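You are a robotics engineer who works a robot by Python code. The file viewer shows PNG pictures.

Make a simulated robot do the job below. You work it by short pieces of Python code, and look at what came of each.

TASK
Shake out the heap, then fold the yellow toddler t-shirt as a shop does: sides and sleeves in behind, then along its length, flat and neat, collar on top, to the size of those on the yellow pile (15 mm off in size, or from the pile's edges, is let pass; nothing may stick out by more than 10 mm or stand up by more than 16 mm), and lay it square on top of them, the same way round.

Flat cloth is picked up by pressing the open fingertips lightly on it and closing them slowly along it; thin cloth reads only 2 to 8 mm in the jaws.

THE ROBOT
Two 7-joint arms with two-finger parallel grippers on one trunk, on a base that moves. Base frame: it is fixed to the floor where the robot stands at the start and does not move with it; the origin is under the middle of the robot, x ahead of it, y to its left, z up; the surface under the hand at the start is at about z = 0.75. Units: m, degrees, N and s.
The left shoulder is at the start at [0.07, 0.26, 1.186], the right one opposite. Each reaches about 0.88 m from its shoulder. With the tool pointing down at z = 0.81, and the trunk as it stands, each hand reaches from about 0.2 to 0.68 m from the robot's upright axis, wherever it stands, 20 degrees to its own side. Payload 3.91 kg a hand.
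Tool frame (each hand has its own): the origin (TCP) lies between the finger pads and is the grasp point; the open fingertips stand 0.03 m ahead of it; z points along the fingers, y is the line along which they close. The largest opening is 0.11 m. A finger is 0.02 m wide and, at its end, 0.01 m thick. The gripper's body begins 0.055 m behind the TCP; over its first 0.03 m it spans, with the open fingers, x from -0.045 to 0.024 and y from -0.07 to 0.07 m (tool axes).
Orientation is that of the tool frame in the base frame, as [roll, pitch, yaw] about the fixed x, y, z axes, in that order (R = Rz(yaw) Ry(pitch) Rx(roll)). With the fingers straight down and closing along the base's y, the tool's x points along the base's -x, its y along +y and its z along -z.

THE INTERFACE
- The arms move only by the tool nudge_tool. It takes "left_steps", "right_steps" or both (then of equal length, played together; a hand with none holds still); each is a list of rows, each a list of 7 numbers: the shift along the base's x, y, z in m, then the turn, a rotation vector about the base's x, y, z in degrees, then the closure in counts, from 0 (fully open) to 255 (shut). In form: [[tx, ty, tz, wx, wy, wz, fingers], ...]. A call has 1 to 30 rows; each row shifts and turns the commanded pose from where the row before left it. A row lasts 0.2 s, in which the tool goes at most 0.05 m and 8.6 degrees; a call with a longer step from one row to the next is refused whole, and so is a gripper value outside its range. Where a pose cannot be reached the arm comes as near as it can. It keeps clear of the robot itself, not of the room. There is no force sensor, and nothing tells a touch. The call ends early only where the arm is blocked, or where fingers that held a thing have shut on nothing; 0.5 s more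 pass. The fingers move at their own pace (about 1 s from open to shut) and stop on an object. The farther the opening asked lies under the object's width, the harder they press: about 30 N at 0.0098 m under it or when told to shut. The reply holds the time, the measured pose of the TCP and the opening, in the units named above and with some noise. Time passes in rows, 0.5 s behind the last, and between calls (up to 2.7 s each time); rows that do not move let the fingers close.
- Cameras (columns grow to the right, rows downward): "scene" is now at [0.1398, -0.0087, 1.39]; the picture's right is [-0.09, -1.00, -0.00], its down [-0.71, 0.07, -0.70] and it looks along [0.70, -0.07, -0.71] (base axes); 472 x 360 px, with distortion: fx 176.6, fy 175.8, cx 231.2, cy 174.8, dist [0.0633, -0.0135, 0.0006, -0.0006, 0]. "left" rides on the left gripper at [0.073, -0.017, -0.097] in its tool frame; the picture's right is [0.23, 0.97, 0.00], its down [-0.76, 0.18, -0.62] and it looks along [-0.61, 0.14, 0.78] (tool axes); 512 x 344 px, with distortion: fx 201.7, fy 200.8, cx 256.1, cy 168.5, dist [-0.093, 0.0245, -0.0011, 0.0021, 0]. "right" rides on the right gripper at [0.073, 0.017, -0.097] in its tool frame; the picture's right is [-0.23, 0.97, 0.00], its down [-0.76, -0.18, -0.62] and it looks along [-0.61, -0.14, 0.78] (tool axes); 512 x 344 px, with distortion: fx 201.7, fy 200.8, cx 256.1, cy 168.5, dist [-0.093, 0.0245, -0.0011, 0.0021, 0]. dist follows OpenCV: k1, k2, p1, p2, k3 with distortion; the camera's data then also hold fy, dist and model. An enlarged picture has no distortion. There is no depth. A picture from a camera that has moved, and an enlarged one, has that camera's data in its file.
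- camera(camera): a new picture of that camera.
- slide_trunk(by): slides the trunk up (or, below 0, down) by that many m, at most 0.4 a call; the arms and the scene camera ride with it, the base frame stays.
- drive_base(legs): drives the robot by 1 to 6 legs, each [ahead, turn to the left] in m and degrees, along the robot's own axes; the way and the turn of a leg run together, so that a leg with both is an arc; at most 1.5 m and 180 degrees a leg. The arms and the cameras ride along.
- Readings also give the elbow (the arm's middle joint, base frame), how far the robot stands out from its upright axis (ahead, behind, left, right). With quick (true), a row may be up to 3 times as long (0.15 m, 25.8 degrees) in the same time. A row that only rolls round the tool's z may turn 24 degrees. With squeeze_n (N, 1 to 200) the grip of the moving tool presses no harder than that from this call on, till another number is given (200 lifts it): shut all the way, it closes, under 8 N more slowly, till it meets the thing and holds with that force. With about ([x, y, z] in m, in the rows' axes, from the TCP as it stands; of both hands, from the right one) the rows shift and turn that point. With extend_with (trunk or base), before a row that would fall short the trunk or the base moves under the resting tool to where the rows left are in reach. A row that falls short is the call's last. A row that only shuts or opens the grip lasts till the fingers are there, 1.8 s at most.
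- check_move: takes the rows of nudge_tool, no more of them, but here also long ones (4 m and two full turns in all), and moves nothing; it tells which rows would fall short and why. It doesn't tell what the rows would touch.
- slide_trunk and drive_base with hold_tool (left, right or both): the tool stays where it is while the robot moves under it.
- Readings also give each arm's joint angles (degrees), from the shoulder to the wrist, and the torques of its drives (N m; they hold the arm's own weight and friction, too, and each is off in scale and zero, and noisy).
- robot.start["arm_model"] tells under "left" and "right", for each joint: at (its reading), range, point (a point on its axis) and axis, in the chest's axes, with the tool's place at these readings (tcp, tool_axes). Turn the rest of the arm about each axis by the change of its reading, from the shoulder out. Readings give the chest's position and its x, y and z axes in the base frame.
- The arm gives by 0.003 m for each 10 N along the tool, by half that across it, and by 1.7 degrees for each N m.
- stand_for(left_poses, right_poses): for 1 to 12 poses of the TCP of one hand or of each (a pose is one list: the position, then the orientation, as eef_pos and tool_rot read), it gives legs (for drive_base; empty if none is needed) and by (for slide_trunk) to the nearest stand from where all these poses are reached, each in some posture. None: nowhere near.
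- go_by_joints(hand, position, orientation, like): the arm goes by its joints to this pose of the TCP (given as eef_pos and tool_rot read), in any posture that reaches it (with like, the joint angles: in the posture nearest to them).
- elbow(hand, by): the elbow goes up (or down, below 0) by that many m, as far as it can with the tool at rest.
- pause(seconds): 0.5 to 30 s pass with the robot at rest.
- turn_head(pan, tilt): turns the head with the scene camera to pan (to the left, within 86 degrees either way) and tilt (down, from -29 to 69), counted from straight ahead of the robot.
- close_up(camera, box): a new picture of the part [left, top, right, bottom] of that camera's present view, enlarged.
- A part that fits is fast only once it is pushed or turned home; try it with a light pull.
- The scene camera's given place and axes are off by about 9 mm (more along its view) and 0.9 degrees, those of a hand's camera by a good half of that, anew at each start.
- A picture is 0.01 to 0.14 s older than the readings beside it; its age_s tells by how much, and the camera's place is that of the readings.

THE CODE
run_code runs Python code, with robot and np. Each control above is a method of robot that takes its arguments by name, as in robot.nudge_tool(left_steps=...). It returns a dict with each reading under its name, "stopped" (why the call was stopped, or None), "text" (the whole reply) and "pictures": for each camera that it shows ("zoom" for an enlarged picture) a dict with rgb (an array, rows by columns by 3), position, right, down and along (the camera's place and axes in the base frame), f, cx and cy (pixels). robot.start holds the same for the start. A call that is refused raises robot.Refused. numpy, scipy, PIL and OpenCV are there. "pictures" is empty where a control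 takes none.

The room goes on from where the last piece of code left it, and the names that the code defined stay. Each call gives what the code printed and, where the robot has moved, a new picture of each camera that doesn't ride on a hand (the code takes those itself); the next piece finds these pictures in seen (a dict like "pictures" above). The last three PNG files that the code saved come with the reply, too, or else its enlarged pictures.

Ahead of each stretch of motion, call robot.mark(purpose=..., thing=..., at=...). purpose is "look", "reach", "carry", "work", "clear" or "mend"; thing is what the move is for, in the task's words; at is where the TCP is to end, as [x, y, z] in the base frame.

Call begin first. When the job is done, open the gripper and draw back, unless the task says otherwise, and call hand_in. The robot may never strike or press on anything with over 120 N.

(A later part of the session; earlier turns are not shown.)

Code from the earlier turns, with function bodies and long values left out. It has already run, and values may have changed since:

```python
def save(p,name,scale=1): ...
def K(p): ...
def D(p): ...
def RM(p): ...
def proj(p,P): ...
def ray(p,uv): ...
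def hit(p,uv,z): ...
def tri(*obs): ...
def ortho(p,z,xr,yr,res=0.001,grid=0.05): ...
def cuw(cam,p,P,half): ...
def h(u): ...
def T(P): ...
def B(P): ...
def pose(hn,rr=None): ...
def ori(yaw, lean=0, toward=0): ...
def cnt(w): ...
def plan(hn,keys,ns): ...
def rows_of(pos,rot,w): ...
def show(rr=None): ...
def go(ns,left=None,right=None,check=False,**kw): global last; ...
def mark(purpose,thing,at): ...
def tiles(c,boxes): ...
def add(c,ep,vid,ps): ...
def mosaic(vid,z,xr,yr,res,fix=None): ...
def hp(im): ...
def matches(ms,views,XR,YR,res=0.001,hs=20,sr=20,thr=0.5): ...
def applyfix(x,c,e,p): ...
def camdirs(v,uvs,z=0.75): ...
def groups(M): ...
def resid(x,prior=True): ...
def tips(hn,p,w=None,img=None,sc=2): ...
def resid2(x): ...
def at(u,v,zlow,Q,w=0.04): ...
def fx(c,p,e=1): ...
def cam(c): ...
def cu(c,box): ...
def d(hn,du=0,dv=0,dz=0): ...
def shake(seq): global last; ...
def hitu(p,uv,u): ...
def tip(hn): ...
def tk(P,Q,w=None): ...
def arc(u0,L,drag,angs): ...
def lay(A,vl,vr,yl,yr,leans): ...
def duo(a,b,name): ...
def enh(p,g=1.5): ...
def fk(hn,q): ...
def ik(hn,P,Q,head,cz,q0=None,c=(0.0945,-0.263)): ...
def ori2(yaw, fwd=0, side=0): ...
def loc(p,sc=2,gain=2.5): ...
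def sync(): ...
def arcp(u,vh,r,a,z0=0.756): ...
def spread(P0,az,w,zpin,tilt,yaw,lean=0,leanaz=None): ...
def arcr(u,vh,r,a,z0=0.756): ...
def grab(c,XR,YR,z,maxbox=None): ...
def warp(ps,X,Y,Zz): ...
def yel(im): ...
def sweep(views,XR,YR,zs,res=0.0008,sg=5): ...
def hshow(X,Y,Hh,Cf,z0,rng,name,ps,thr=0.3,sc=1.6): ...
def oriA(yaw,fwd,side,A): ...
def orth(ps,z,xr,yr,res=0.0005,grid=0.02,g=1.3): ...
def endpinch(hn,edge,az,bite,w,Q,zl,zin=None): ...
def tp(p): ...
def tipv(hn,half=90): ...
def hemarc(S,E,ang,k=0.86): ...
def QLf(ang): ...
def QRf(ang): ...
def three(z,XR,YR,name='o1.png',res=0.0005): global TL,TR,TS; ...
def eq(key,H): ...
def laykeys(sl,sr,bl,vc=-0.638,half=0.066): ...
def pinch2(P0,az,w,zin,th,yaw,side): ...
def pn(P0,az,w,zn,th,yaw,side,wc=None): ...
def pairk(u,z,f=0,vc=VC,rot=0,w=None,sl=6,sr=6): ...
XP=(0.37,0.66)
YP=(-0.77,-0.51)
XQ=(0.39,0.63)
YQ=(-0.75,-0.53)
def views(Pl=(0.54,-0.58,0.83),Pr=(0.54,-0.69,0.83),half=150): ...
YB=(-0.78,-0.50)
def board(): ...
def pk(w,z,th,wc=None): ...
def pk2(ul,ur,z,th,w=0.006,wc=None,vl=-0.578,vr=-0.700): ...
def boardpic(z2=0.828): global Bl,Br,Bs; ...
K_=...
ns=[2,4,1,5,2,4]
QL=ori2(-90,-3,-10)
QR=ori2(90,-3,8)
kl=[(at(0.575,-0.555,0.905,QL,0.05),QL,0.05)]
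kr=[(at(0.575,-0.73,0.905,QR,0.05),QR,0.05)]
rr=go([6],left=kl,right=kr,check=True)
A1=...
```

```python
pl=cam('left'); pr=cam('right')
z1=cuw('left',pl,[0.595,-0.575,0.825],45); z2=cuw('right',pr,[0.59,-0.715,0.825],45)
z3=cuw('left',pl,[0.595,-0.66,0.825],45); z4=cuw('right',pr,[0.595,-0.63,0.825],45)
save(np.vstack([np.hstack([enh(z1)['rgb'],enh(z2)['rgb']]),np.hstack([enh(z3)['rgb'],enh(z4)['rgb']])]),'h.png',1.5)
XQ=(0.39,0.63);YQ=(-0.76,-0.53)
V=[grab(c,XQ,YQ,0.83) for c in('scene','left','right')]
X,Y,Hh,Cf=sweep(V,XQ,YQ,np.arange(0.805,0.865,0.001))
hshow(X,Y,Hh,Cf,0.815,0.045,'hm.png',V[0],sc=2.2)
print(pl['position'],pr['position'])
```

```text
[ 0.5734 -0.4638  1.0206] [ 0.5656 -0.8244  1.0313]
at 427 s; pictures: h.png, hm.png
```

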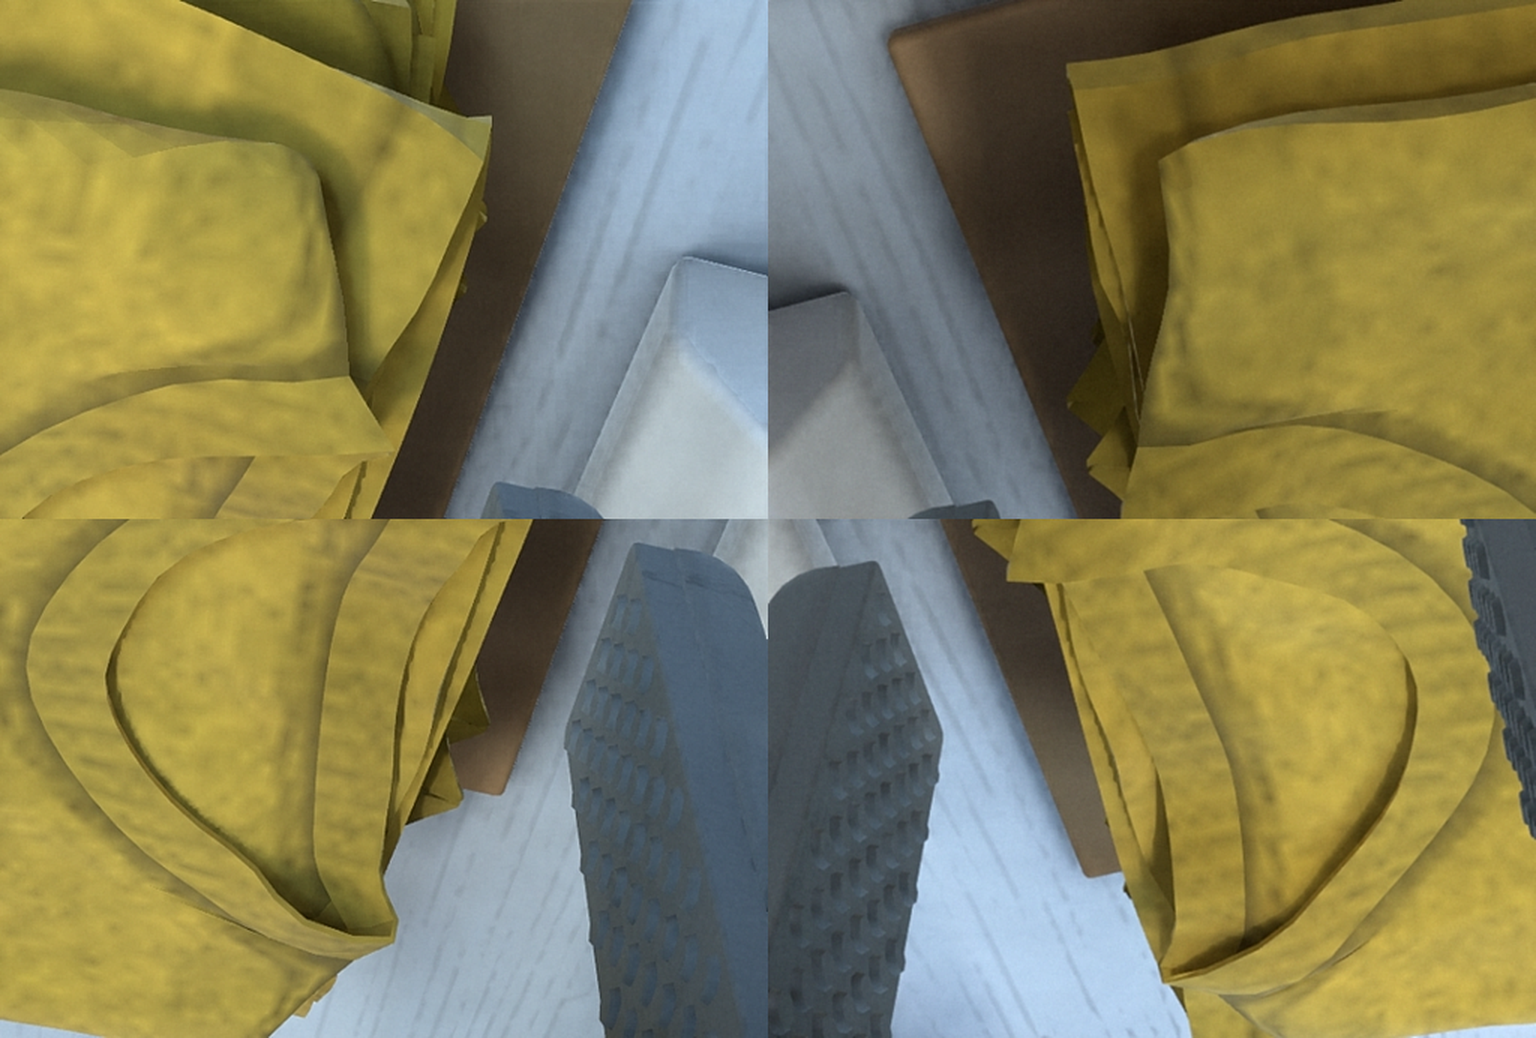

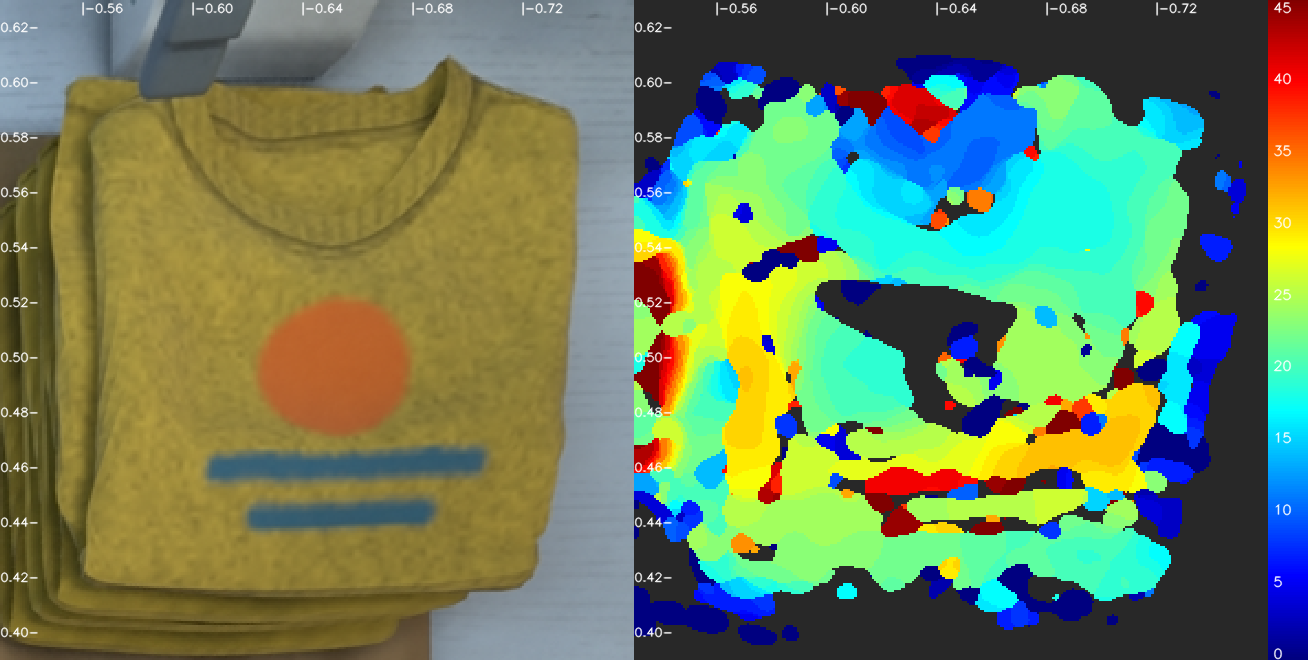

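```python
print('R hem',tri((z3,np.array([305,496])/1.5),(z2,np.array([300,65])/1.5)))
for z in(0.810,0.815,0.82,0.825): print(z,hit(z2,np.array([300,65])/1.5,z))
zs=A1[2]
print('L hem',tri((z1,np.array([492,117])/1.5),(zs,h([165,315]))))
print('R sh',tri((z2,np.array([1160-768,160])/1.5),(zs,h([578,151]))))
print('L sh',tri((z1,np.array([305,160])/1.5),(zs,h([210,318]))))
print('R tip',tri((z3,np.array([392,935-519])/1.5),(zs,h([457,157]))))
print('L tip',tri((z1,np.array([394,452])/1.5),(z4,np.array([1166-768,975-519])/1.5)))
XB=(0.37,0.66)
Bs=grab('scene',XB,YB,0.754); Bl=grab('left',XB,YB,0.754); Br=grab('right',XB,YB,0.754)
save(np.hstack([orth(v,0.754,XB,YB,res=0.0006) for v in (Bl,Bs,Br)]),'o1.png')
```

```text
R hem (array([ 0.5943, -0.7402,  0.8152]), array([0.0004, 0.0004]))
0.81 [[ 0.5954 -0.7382  0.81  ]]
0.815 [[ 0.5947 -0.7401  0.815 ]]
0.82 [[ 0.5941 -0.7421  0.82  ]]
0.825 [[ 0.5934 -0.744   0.825 ]]
L hem (array([ 0.6033, -0.5567,  0.8163]), array([0.0003, 0.0003]))
R sh (array([ 0.5848, -0.7326,  0.8309]), array([0.0005, 0.0005]))
L sh (array([ 0.5817, -0.5613,  0.834 ]), array([0.0022, 0.0022]))
R tip (array([ 0.6027, -0.6872,  0.8342]), array([0.0001, 0.0001]))
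L tip (array([ 0.6022, -0.5941,  0.8364]), array([0.0003, 0.0003]))
at 427 s; pictures: o1.png
```

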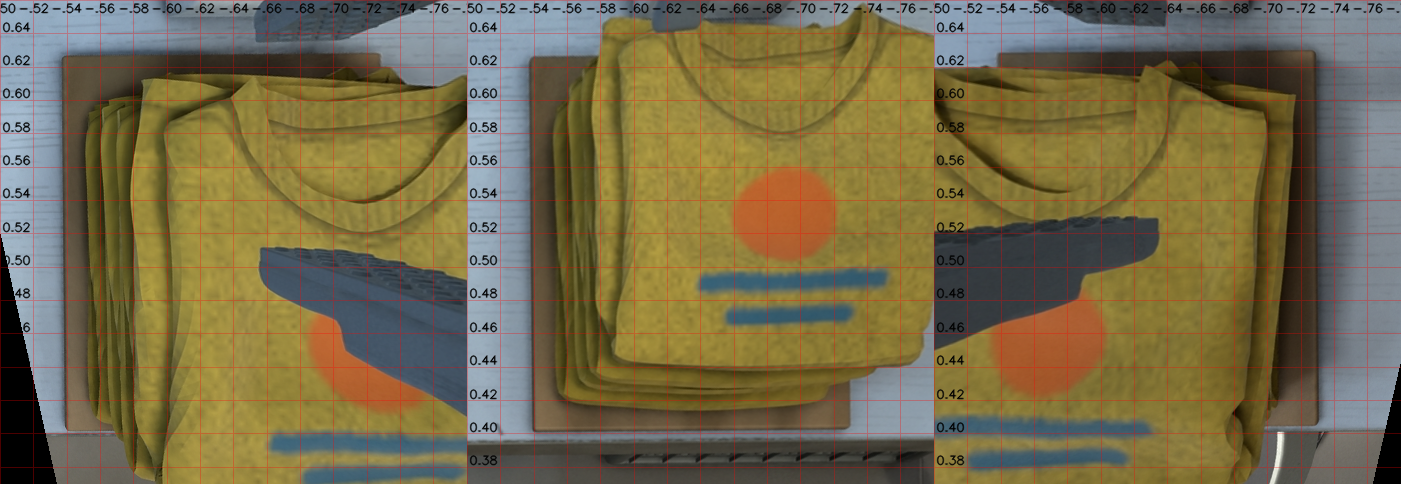

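```python
def twotip(A,Bp,yaw0=-90,side=0):
    A=np.array(A,float);Bp=np.array(Bp,float); e=Bp-A; L=np.linalg.norm(e)
    az=np.degrees(np.arctan2(e[1],e[0])); tilt=np.degrees(np.arcsin(e[2]/L))
    Q=oriA(yaw0,tilt,side,az); return ((A+Bp)/2-Q.apply([0,0,0.03]),Q,L-0.009)
A_=np.array([0.505,-0.5485,0.8183]); B_=np.array([0.562,-0.576,0.8235])
up=np.array([0,0,0.035])
kl=[twotip(A_+up+[0,0.003,0],B_+up),twotip(A_+[0,0.002,0.012],B_+[0,0,0.012]),twotip(A_,B_)]
print(kl[-1][1].apply([0,1,0]),kl[-1][2])
rr=go([5,2,3,4],left=kl+[twotip(A_,B_+[0.014,0.003,0])],check=True)
def lv():
    pl=cam('left'); p=cam('scene'); pr=cam('right')
    return cuw('left',pl,(0.54,-0.57,0.825),150),cuw('scene',p,[0.52,-0.62,0.83],42),cuw('right',pr,(0.53,-0.63,0.83),120)
if 'every row' in rr['text']:
    mark('work','yellow t-shirt on the pile (draw the left shoulder over the hem)',kl[-1][0])
    go([5,2,3],left=kl)
    A0=lv()
    save(np.vstack([enh(A0[0])['rgb'],enh(A0[2])['rgb']]),'h.png',1.8); save(enh(A0[1]),'s.png',2)
```

```text
[ 0.8976 -0.4331  0.0819] 0.054500314959848854
left max step 0.017 7.4
every row is in reach
left [ 0.532  -0.5607  0.8527] err [0.7 0.5 1.9] rot err 0.3 w 0.0536 q [95.6, -18.2, -118.4, 68.0, -63.3, 11.0, 87.0] tau [20.72, 1.15, 5.52, -1.47, 0.17, 0.14, 0.18] elb [ 0.5252 -0.3314  1.208 ]
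right [ 0.5771 -0.7341  0.9385] err [0.5 0.1 0.7] rot err 0.1 w 0.0499 q [104.3, 15.9, -125.9, 62.7, -66.6, 35.0, 23.6] tau [22.45, -2.33, 4.57, -3.66, -0.07, 0.2, -0.11] elb [ 0.3488 -0.752   1.262 ]
t 429.8 stopped None chest [ 0.0943 -0.2633  1.1881]
at 430 s; pictures: scene, h.png, s.png
```

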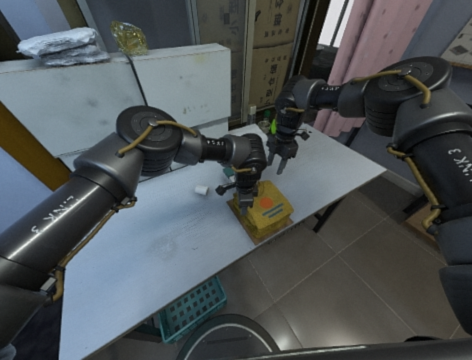

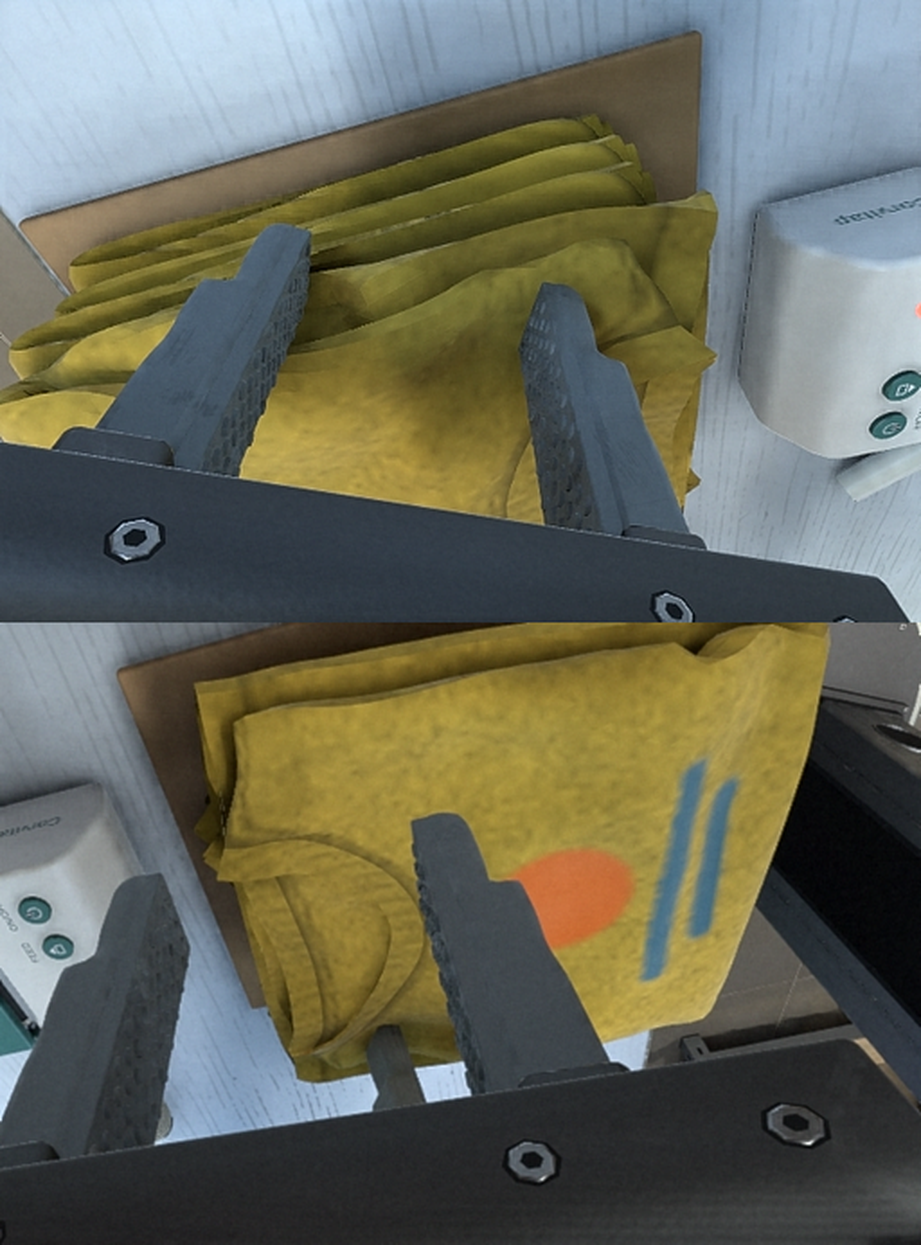

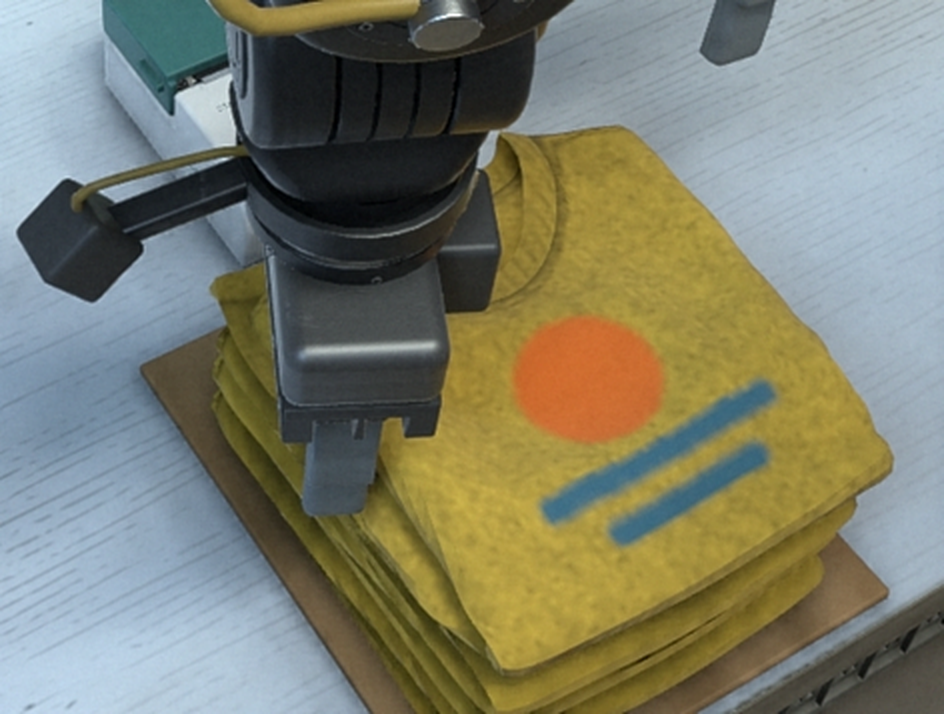

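```python
XL=(0.40,0.63);YL=(-0.62,-0.52)
def lstrip(z=0.825): return orth(grab('left',XL,YL,z),z,XL,YL,res=0.0003,grid=0.01)
o0=lstrip()
go([4],left=[twotip(A_,B_+[0.008,0.002,0])])
o1=lstrip(); A1=lv()
save(np.hstack([o0,o1]),'o1.png',1.3)
save(np.hstack([enh(A0[1])['rgb'],enh(A1[1])['rgb']]),'s.png',1.7)
```

```text
left [ 0.5353 -0.5599  0.8521] err [-0.1  0.6  1.3] rot err 0.1 w 0.0603 q [94.9, -18.0, -117.7, 66.5, -64.4, 11.3, 89.9] tau [19.36, 2.28, 4.41, -2.69, -0.16, -0.35, 0.21] elb [ 0.5264 -0.3305  1.204 ]
right [ 0.5769 -0.7342  0.9386] err [ 0.3 -0.   0.8] rot err 0.1 w 0.0499 q [104.3, 15.9, -125.9, 62.7, -66.6, 35.0, 23.6] tau [22.85, -2.33, 4.84, -3.79, -0.11, 0.26, -0.18] elb [ 0.3488 -0.752   1.262 ]
t 431.1 stopped None chest [ 0.0941 -0.2633  1.1881]
at 431 s; pictures: scene, o1.png, s.png
```

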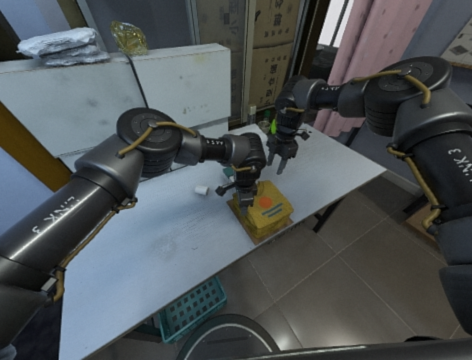

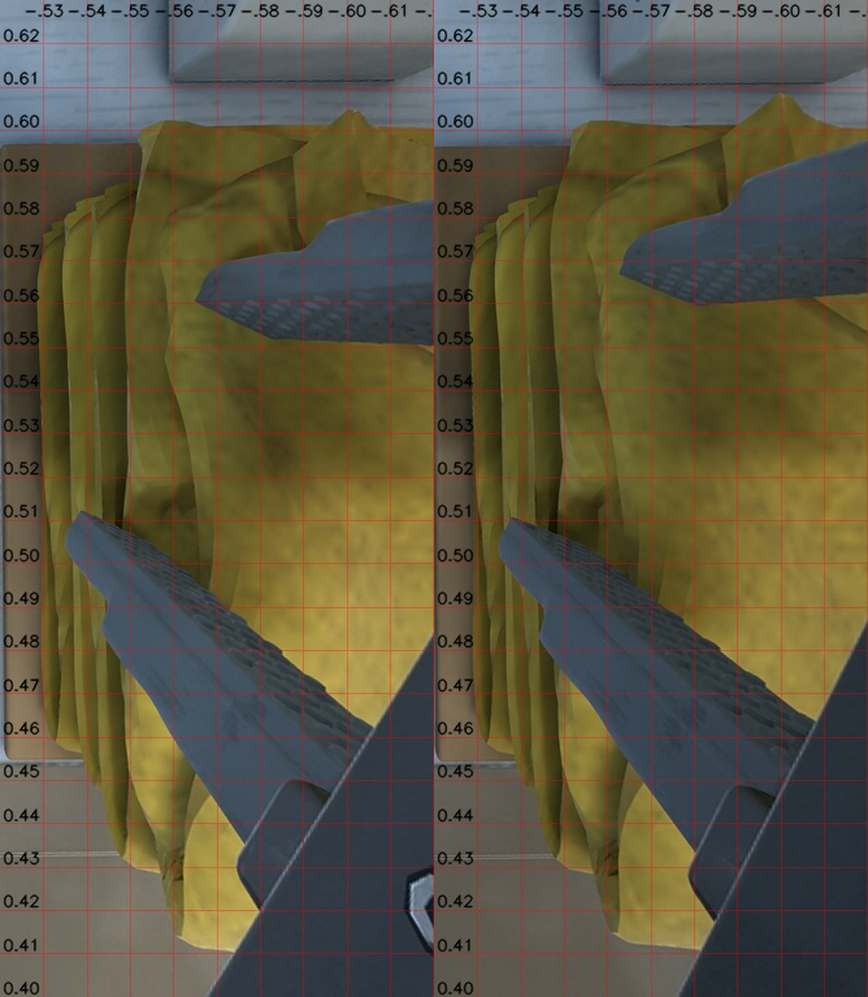

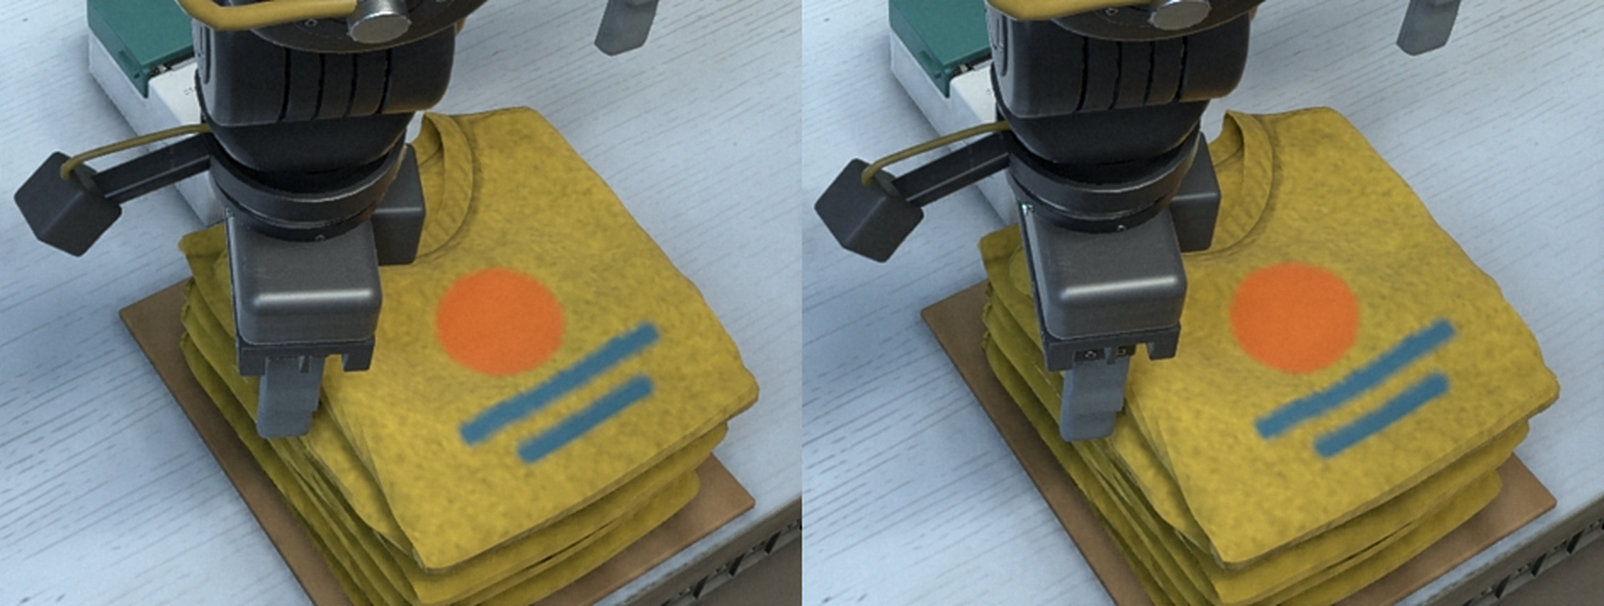

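```python
go([5],left=[twotip(A_-[0,0,0.0003],B_+[0.019,0.007,-0.0005])])
o2=lstrip(); A2=lv()
save(np.hstack([o0,o1,o2]),'o1.png',1.3)
save(np.hstack([enh(A1[1])['rgb'],enh(A2[1])['rgb']]),'s.png',1.7)
```

```text
left [ 0.5417 -0.5573  0.8515] err [0.5 1.  1.1] rot err 0.1 w 0.0681 q [94.1, -17.6, -116.8, 64.7, -66.0, 11.5, 94.0] tau [19.74, 0.15, 4.91, -1.51, 0.18, -0.03, 0.06] elb [ 0.5286 -0.3288  1.199 ]
right [ 0.5772 -0.7342  0.9384] err [ 0.6 -0.1  0.6] rot err 0.1 w 0.0499 q [104.3, 15.9, -125.9, 62.7, -66.6, 35.0, 23.6] tau [22.5, -2.47, 4.76, -3.92, -0.03, 0.25, -0.12] elb [ 0.3488 -0.752   1.262 ]
t 433.1 stopped None chest [ 0.0944 -0.2635  1.1881]
at 433 s; pictures: scene, o1.png, s.png
```

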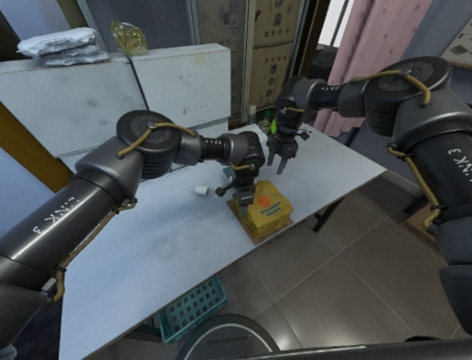

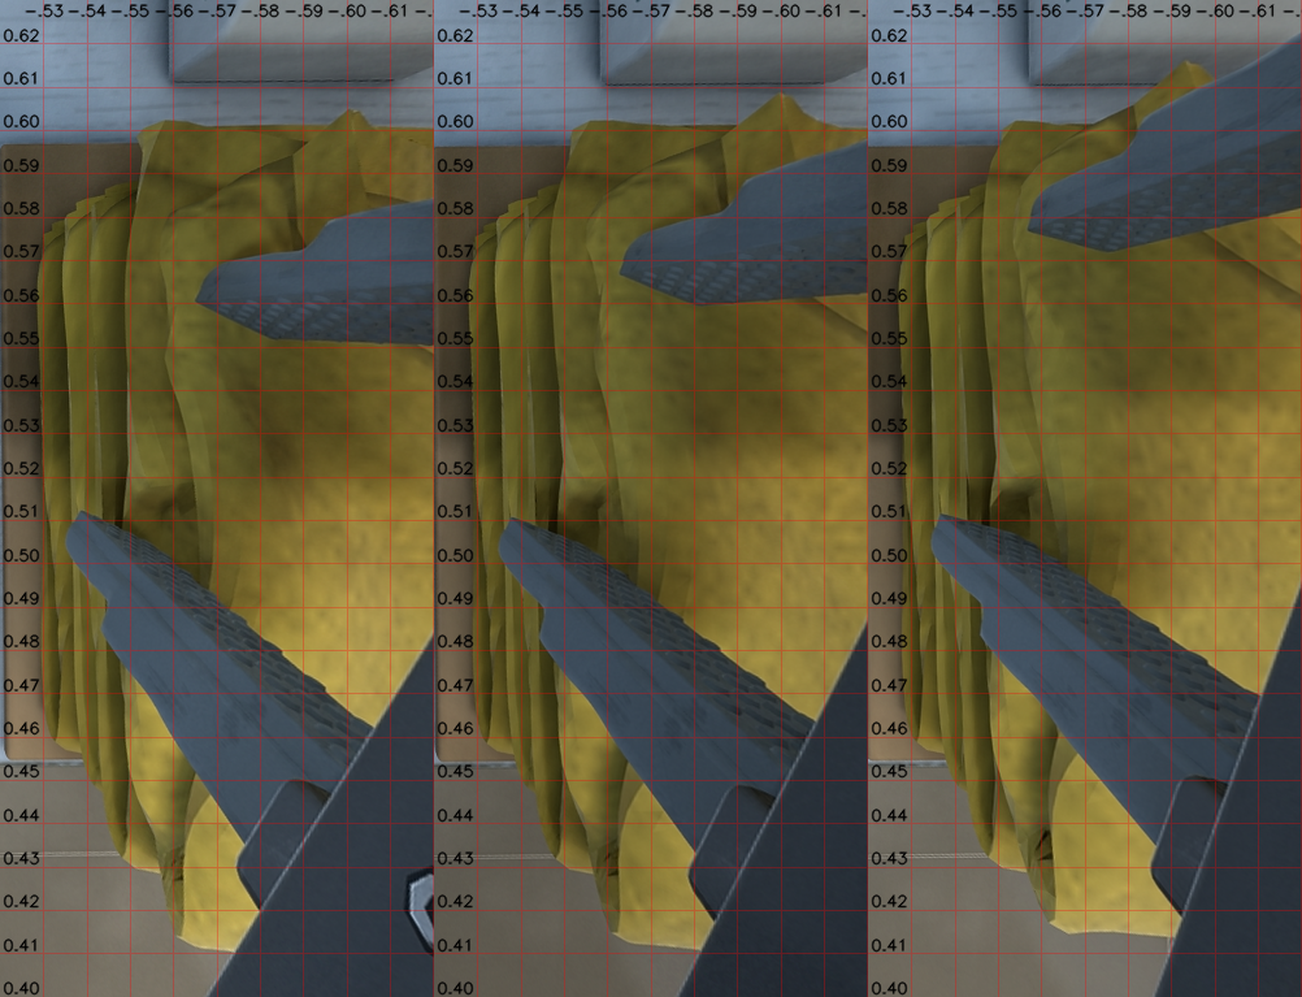

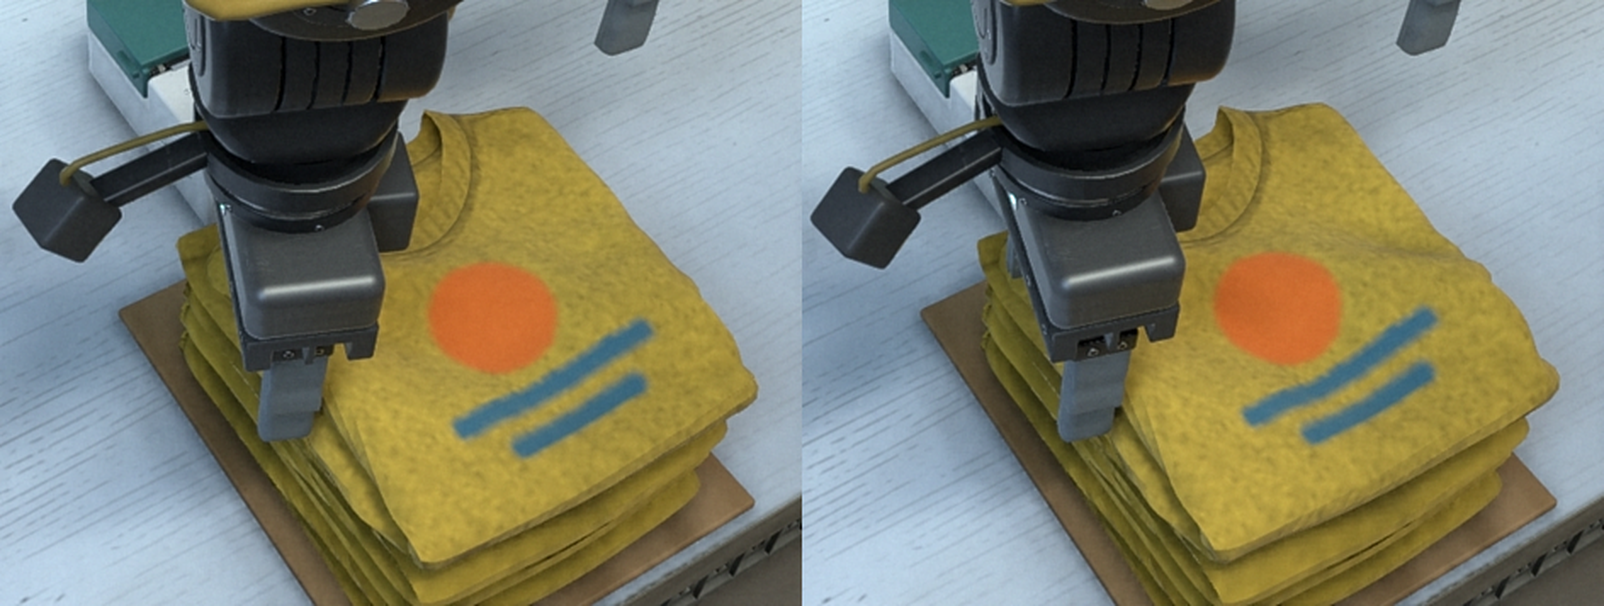

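```python
def wall(hn,uc,vf,zt,w,lean=6,az=0):
    sg=1 if hn=='left' else -1
    Q=oriA(-90*sg,0,-lean*sg,az); c=[Q.apply([x,0,0.03]) for x in(-0.01,0.01)]; c=min(c,key=lambda a:a[1]*sg)
    return (np.array([uc,vf,zt])-c,Q,w)
kl=[(d('left',0,0,0.032),None,None),wall('left',0.537,-0.536,0.845,0.066),wall('left',0.537,-0.538,0.808,0.066)]
kr=[wall('right',0.555,-0.745,0.885,0.06),wall('right',0.542,-0.753,0.845,0.07),wall('right',0.542,-0.752,0.806,0.07)]
rr=go([3,5,3],left=kl,right=kr,check=True)
if 'every row' in rr['text']:
    mark('reach','sides of the yellow t-shirt on the pile',kl[-1][0])
    go([3,5,3],left=kl,right=kr)
    three(0.825,XP,YP,'o1.png')
    A1=views((0.53,-0.58,0.825),(0.53,-0.70,0.825),170)
    save(np.vstack([enh(A1[i])['rgb'] for i in(0,1)]),'h.png',1.8)
    save(enh(A1[2]),'s.png',2)
```

```text
left max step 0.016 4.1
right max step 0.016 1.5
every row is in reach
left [ 0.5372 -0.5246  0.8369] err [0.2 0.3 0.1] rot err 0.3 w 0.0651 q [91.0, -7.4, -111.7, 78.1, -63.2, 3.2, 110.9] tau [22.93, -1.15, 6.64, -1.03, 0.25, -0.19, -0.03] elb [ 0.5725 -0.2791  1.184 ]
right [ 0.543  -0.7655  0.8357] err [ 1.  -0.4  0.9] rot err 0.2 w 0.0711 q [95.4, 23.4, -125.8, 69.4, -57.2, 21.2, 25.3] tau [22.16, -2.25, 4.93, -2.9, 0.05, 0.25, -0.11] elb [ 0.3232 -0.793   1.204 ]
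t 435.7 stopped None chest [ 0.0946 -0.2636  1.1883]
at 436 s; pictures: scene, o1.png, h.png, s.png
```

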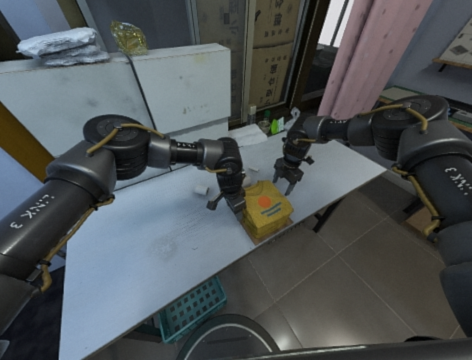

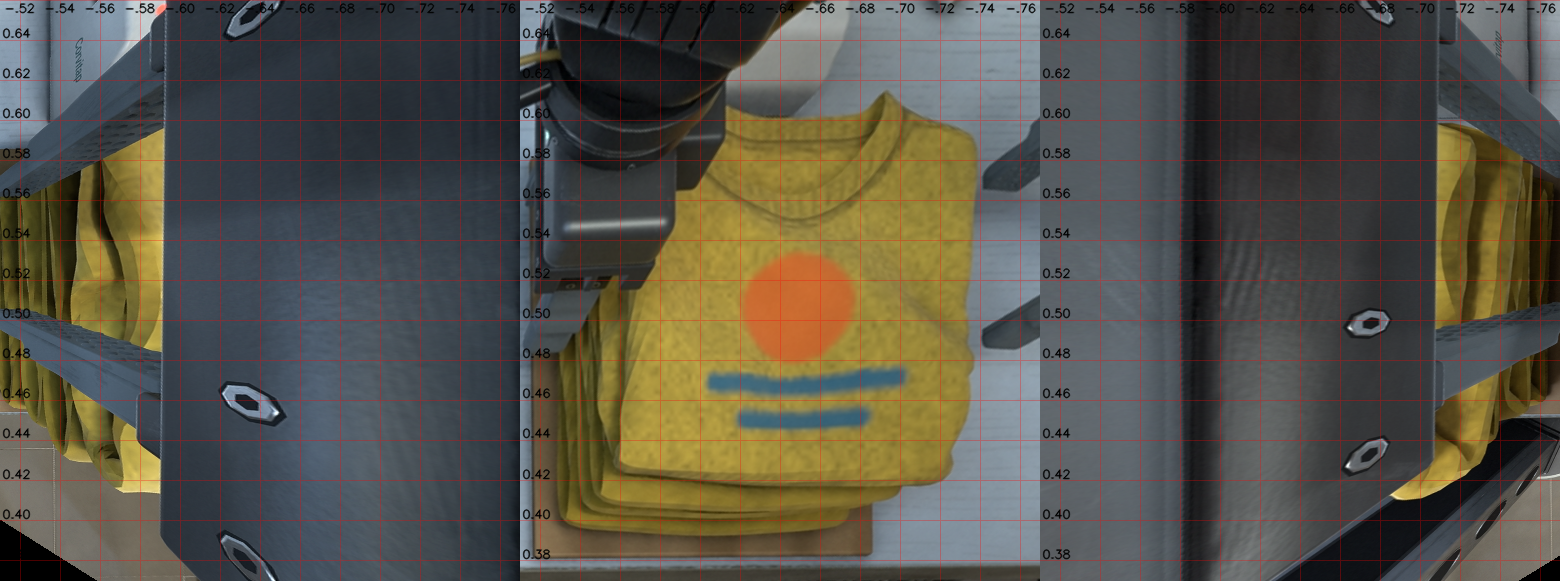

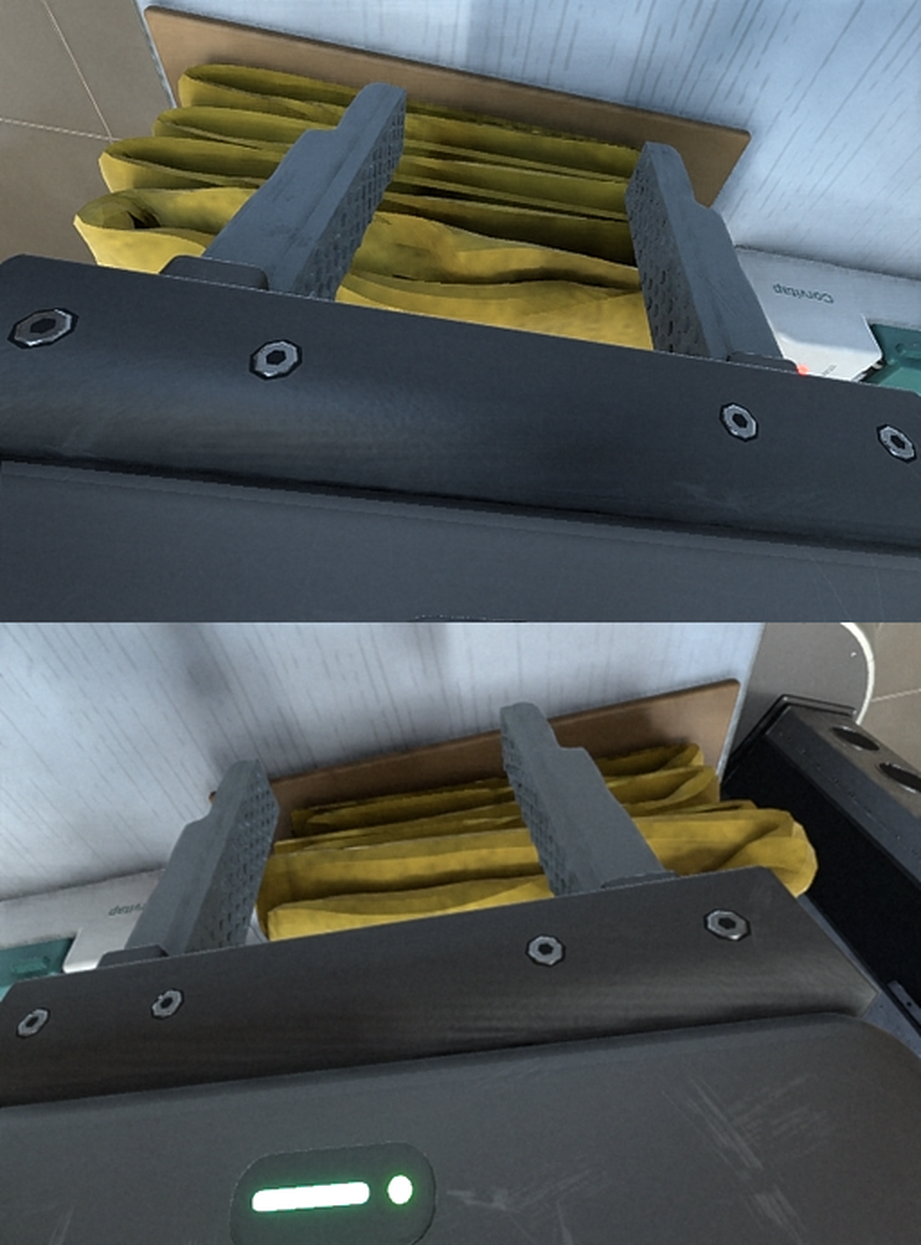

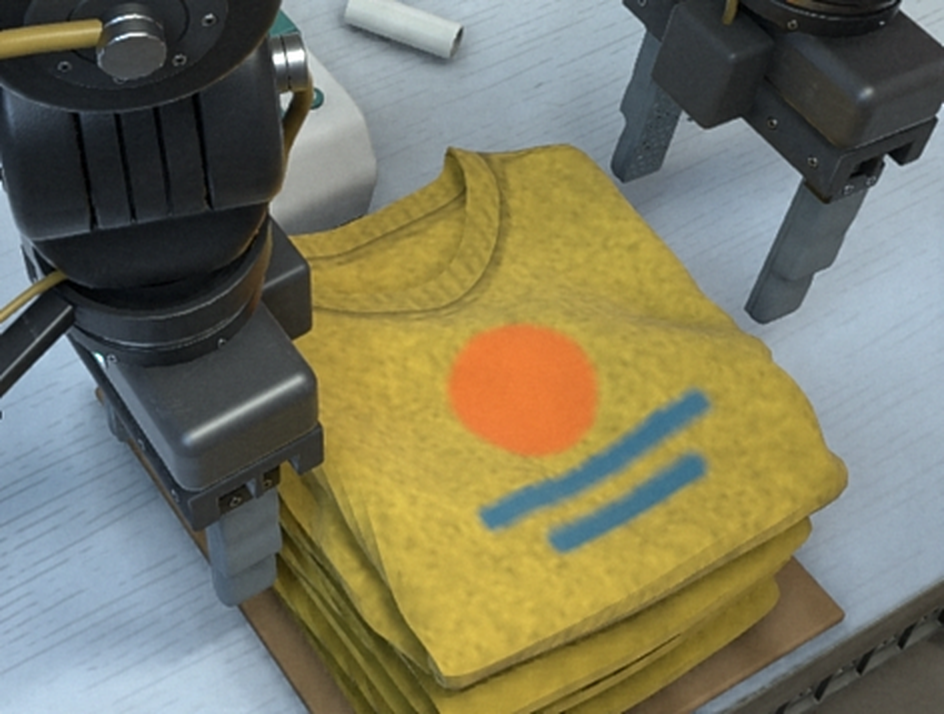

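```python
mark('work','yellow t-shirt on the pile (pat the sides in)',wall('right',0.542,-0.718,0.818,0.07)[0])
kl=[wall('left',0.537,-0.5455,0.810,0.066)]; kr=[wall('right',0.542,-0.727,0.808,0.07)]
go([7],left=kl,right=kr)
A2=views((0.53,-0.58,0.825),(0.53,-0.70,0.825),170)
save(np.vstack([enh(A2[i])['rgb'] for i in(0,1)]),'h.png',1.8)
save(np.hstack([enh(A1[2])['rgb'],enh(A2[2])['rgb']]),'s.png',1.7)
```

```text
left [ 0.5373 -0.5314  0.8394] err [0.3 1.  0.6] rot err 0.3 w 0.0651 q [91.2, -8.4, -111.6, 76.4, -63.4, 4.0, 110.4] tau [22.61, -0.76, 6.98, -0.73, 0.3, 0.05, 0.13] elb [ 0.5687 -0.2847  1.185 ]
right [ 0.5429 -0.7399  0.8375] err [0.9 0.2 0.7] rot err 0.3 w 0.0681 q [95.5, 22.9, -123.8, 73.4, -58.0, 18.7, 28.9] tau [21.85, -1.99, 5.4, -2.98, 0.07, 0.25, -0.13] elb [ 0.3268 -0.7894  1.205 ]
t 437.7 stopped None chest [ 0.0947 -0.2635  1.1883]
at 438 s; pictures: scene, h.png, s.png
```

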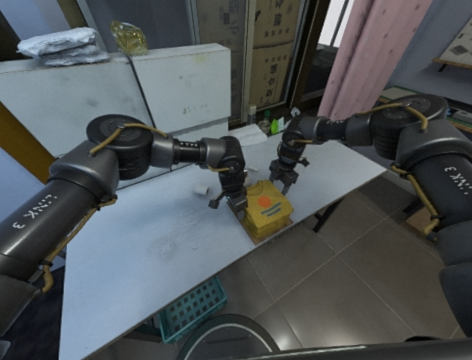

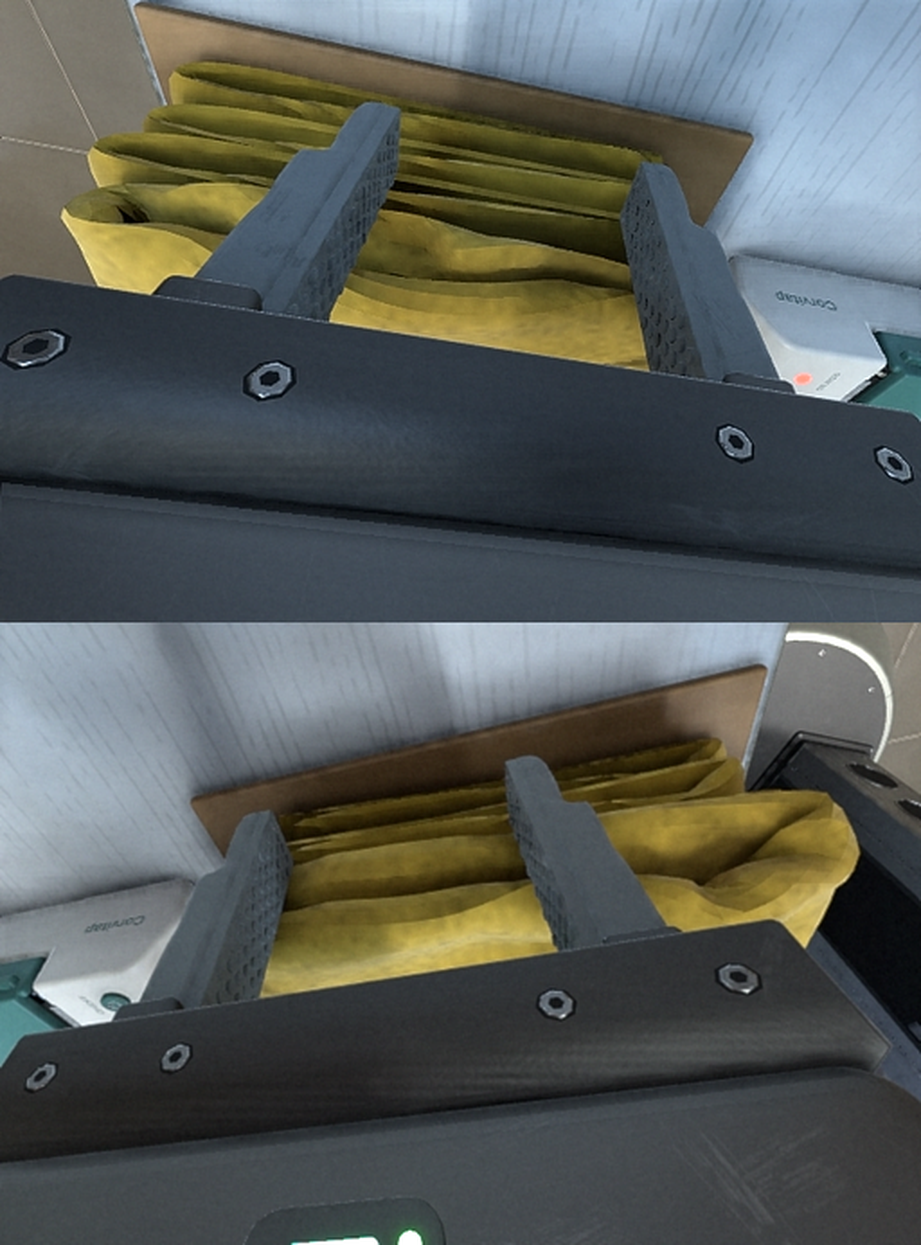

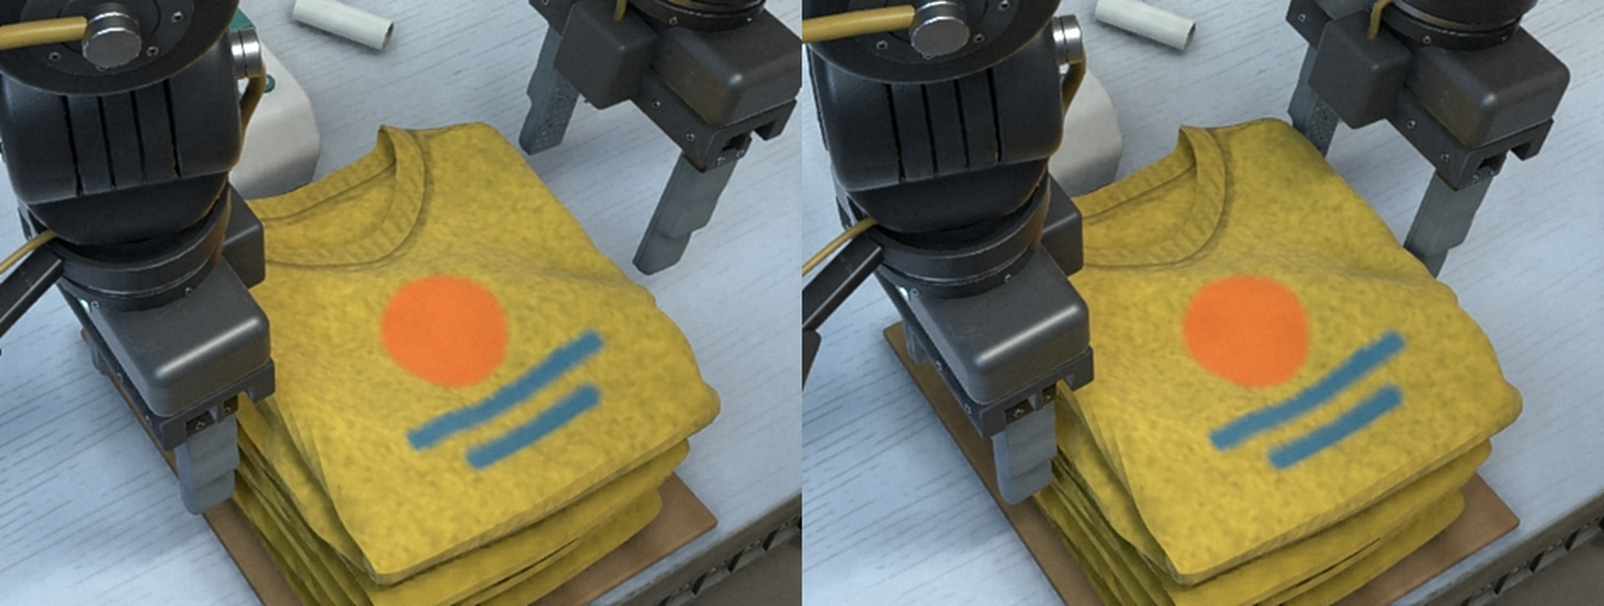

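```python
kl=[wall('left',0.537,-0.547,0.8185,0.066),wall('left',0.537,-0.552,0.8185,0.066)]
kr=[wall('right',0.542,-0.7245,0.8190,0.07),wall('right',0.542,-0.713,0.8190,0.07)]
go([4,5],left=kl,right=kr)
A3=views((0.53,-0.58,0.825),(0.53,-0.70,0.825),170)
save(np.vstack([enh(A3[i])['rgb'] for i in(0,1)]),'h.png',1.8)
save(np.hstack([enh(A2[2])['rgb'],enh(A3[2])['rgb']]),'s.png',1.7)
```

```text
left [ 0.5382 -0.5379  0.848 ] err [1.2 1.  0.7] rot err 0.3 w 0.0651 q [91.9, -9.2, -111.1, 75.0, -64.1, 5.1, 109.9] tau [22.82, 0.05, 6.47, -1.63, 0.26, 0.04, 0.01] elb [ 0.5651 -0.2892  1.19  ]
right [ 0.5426 -0.7264  0.8487] err [ 0.6 -0.4  0.9] rot err 0.3 w 0.0681 q [96.5, 22.8, -122.4, 76.0, -59.2, 17.8, 31.1] tau [21.8, -2.69, 5.48, -2.77, 0.1, 0.28, -0.15] elb [ 0.3268 -0.7894  1.212 ]
t 440.4 stopped None chest [ 0.0947 -0.2634  1.1883]
at 441 s; pictures: scene, h.png, s.png
```

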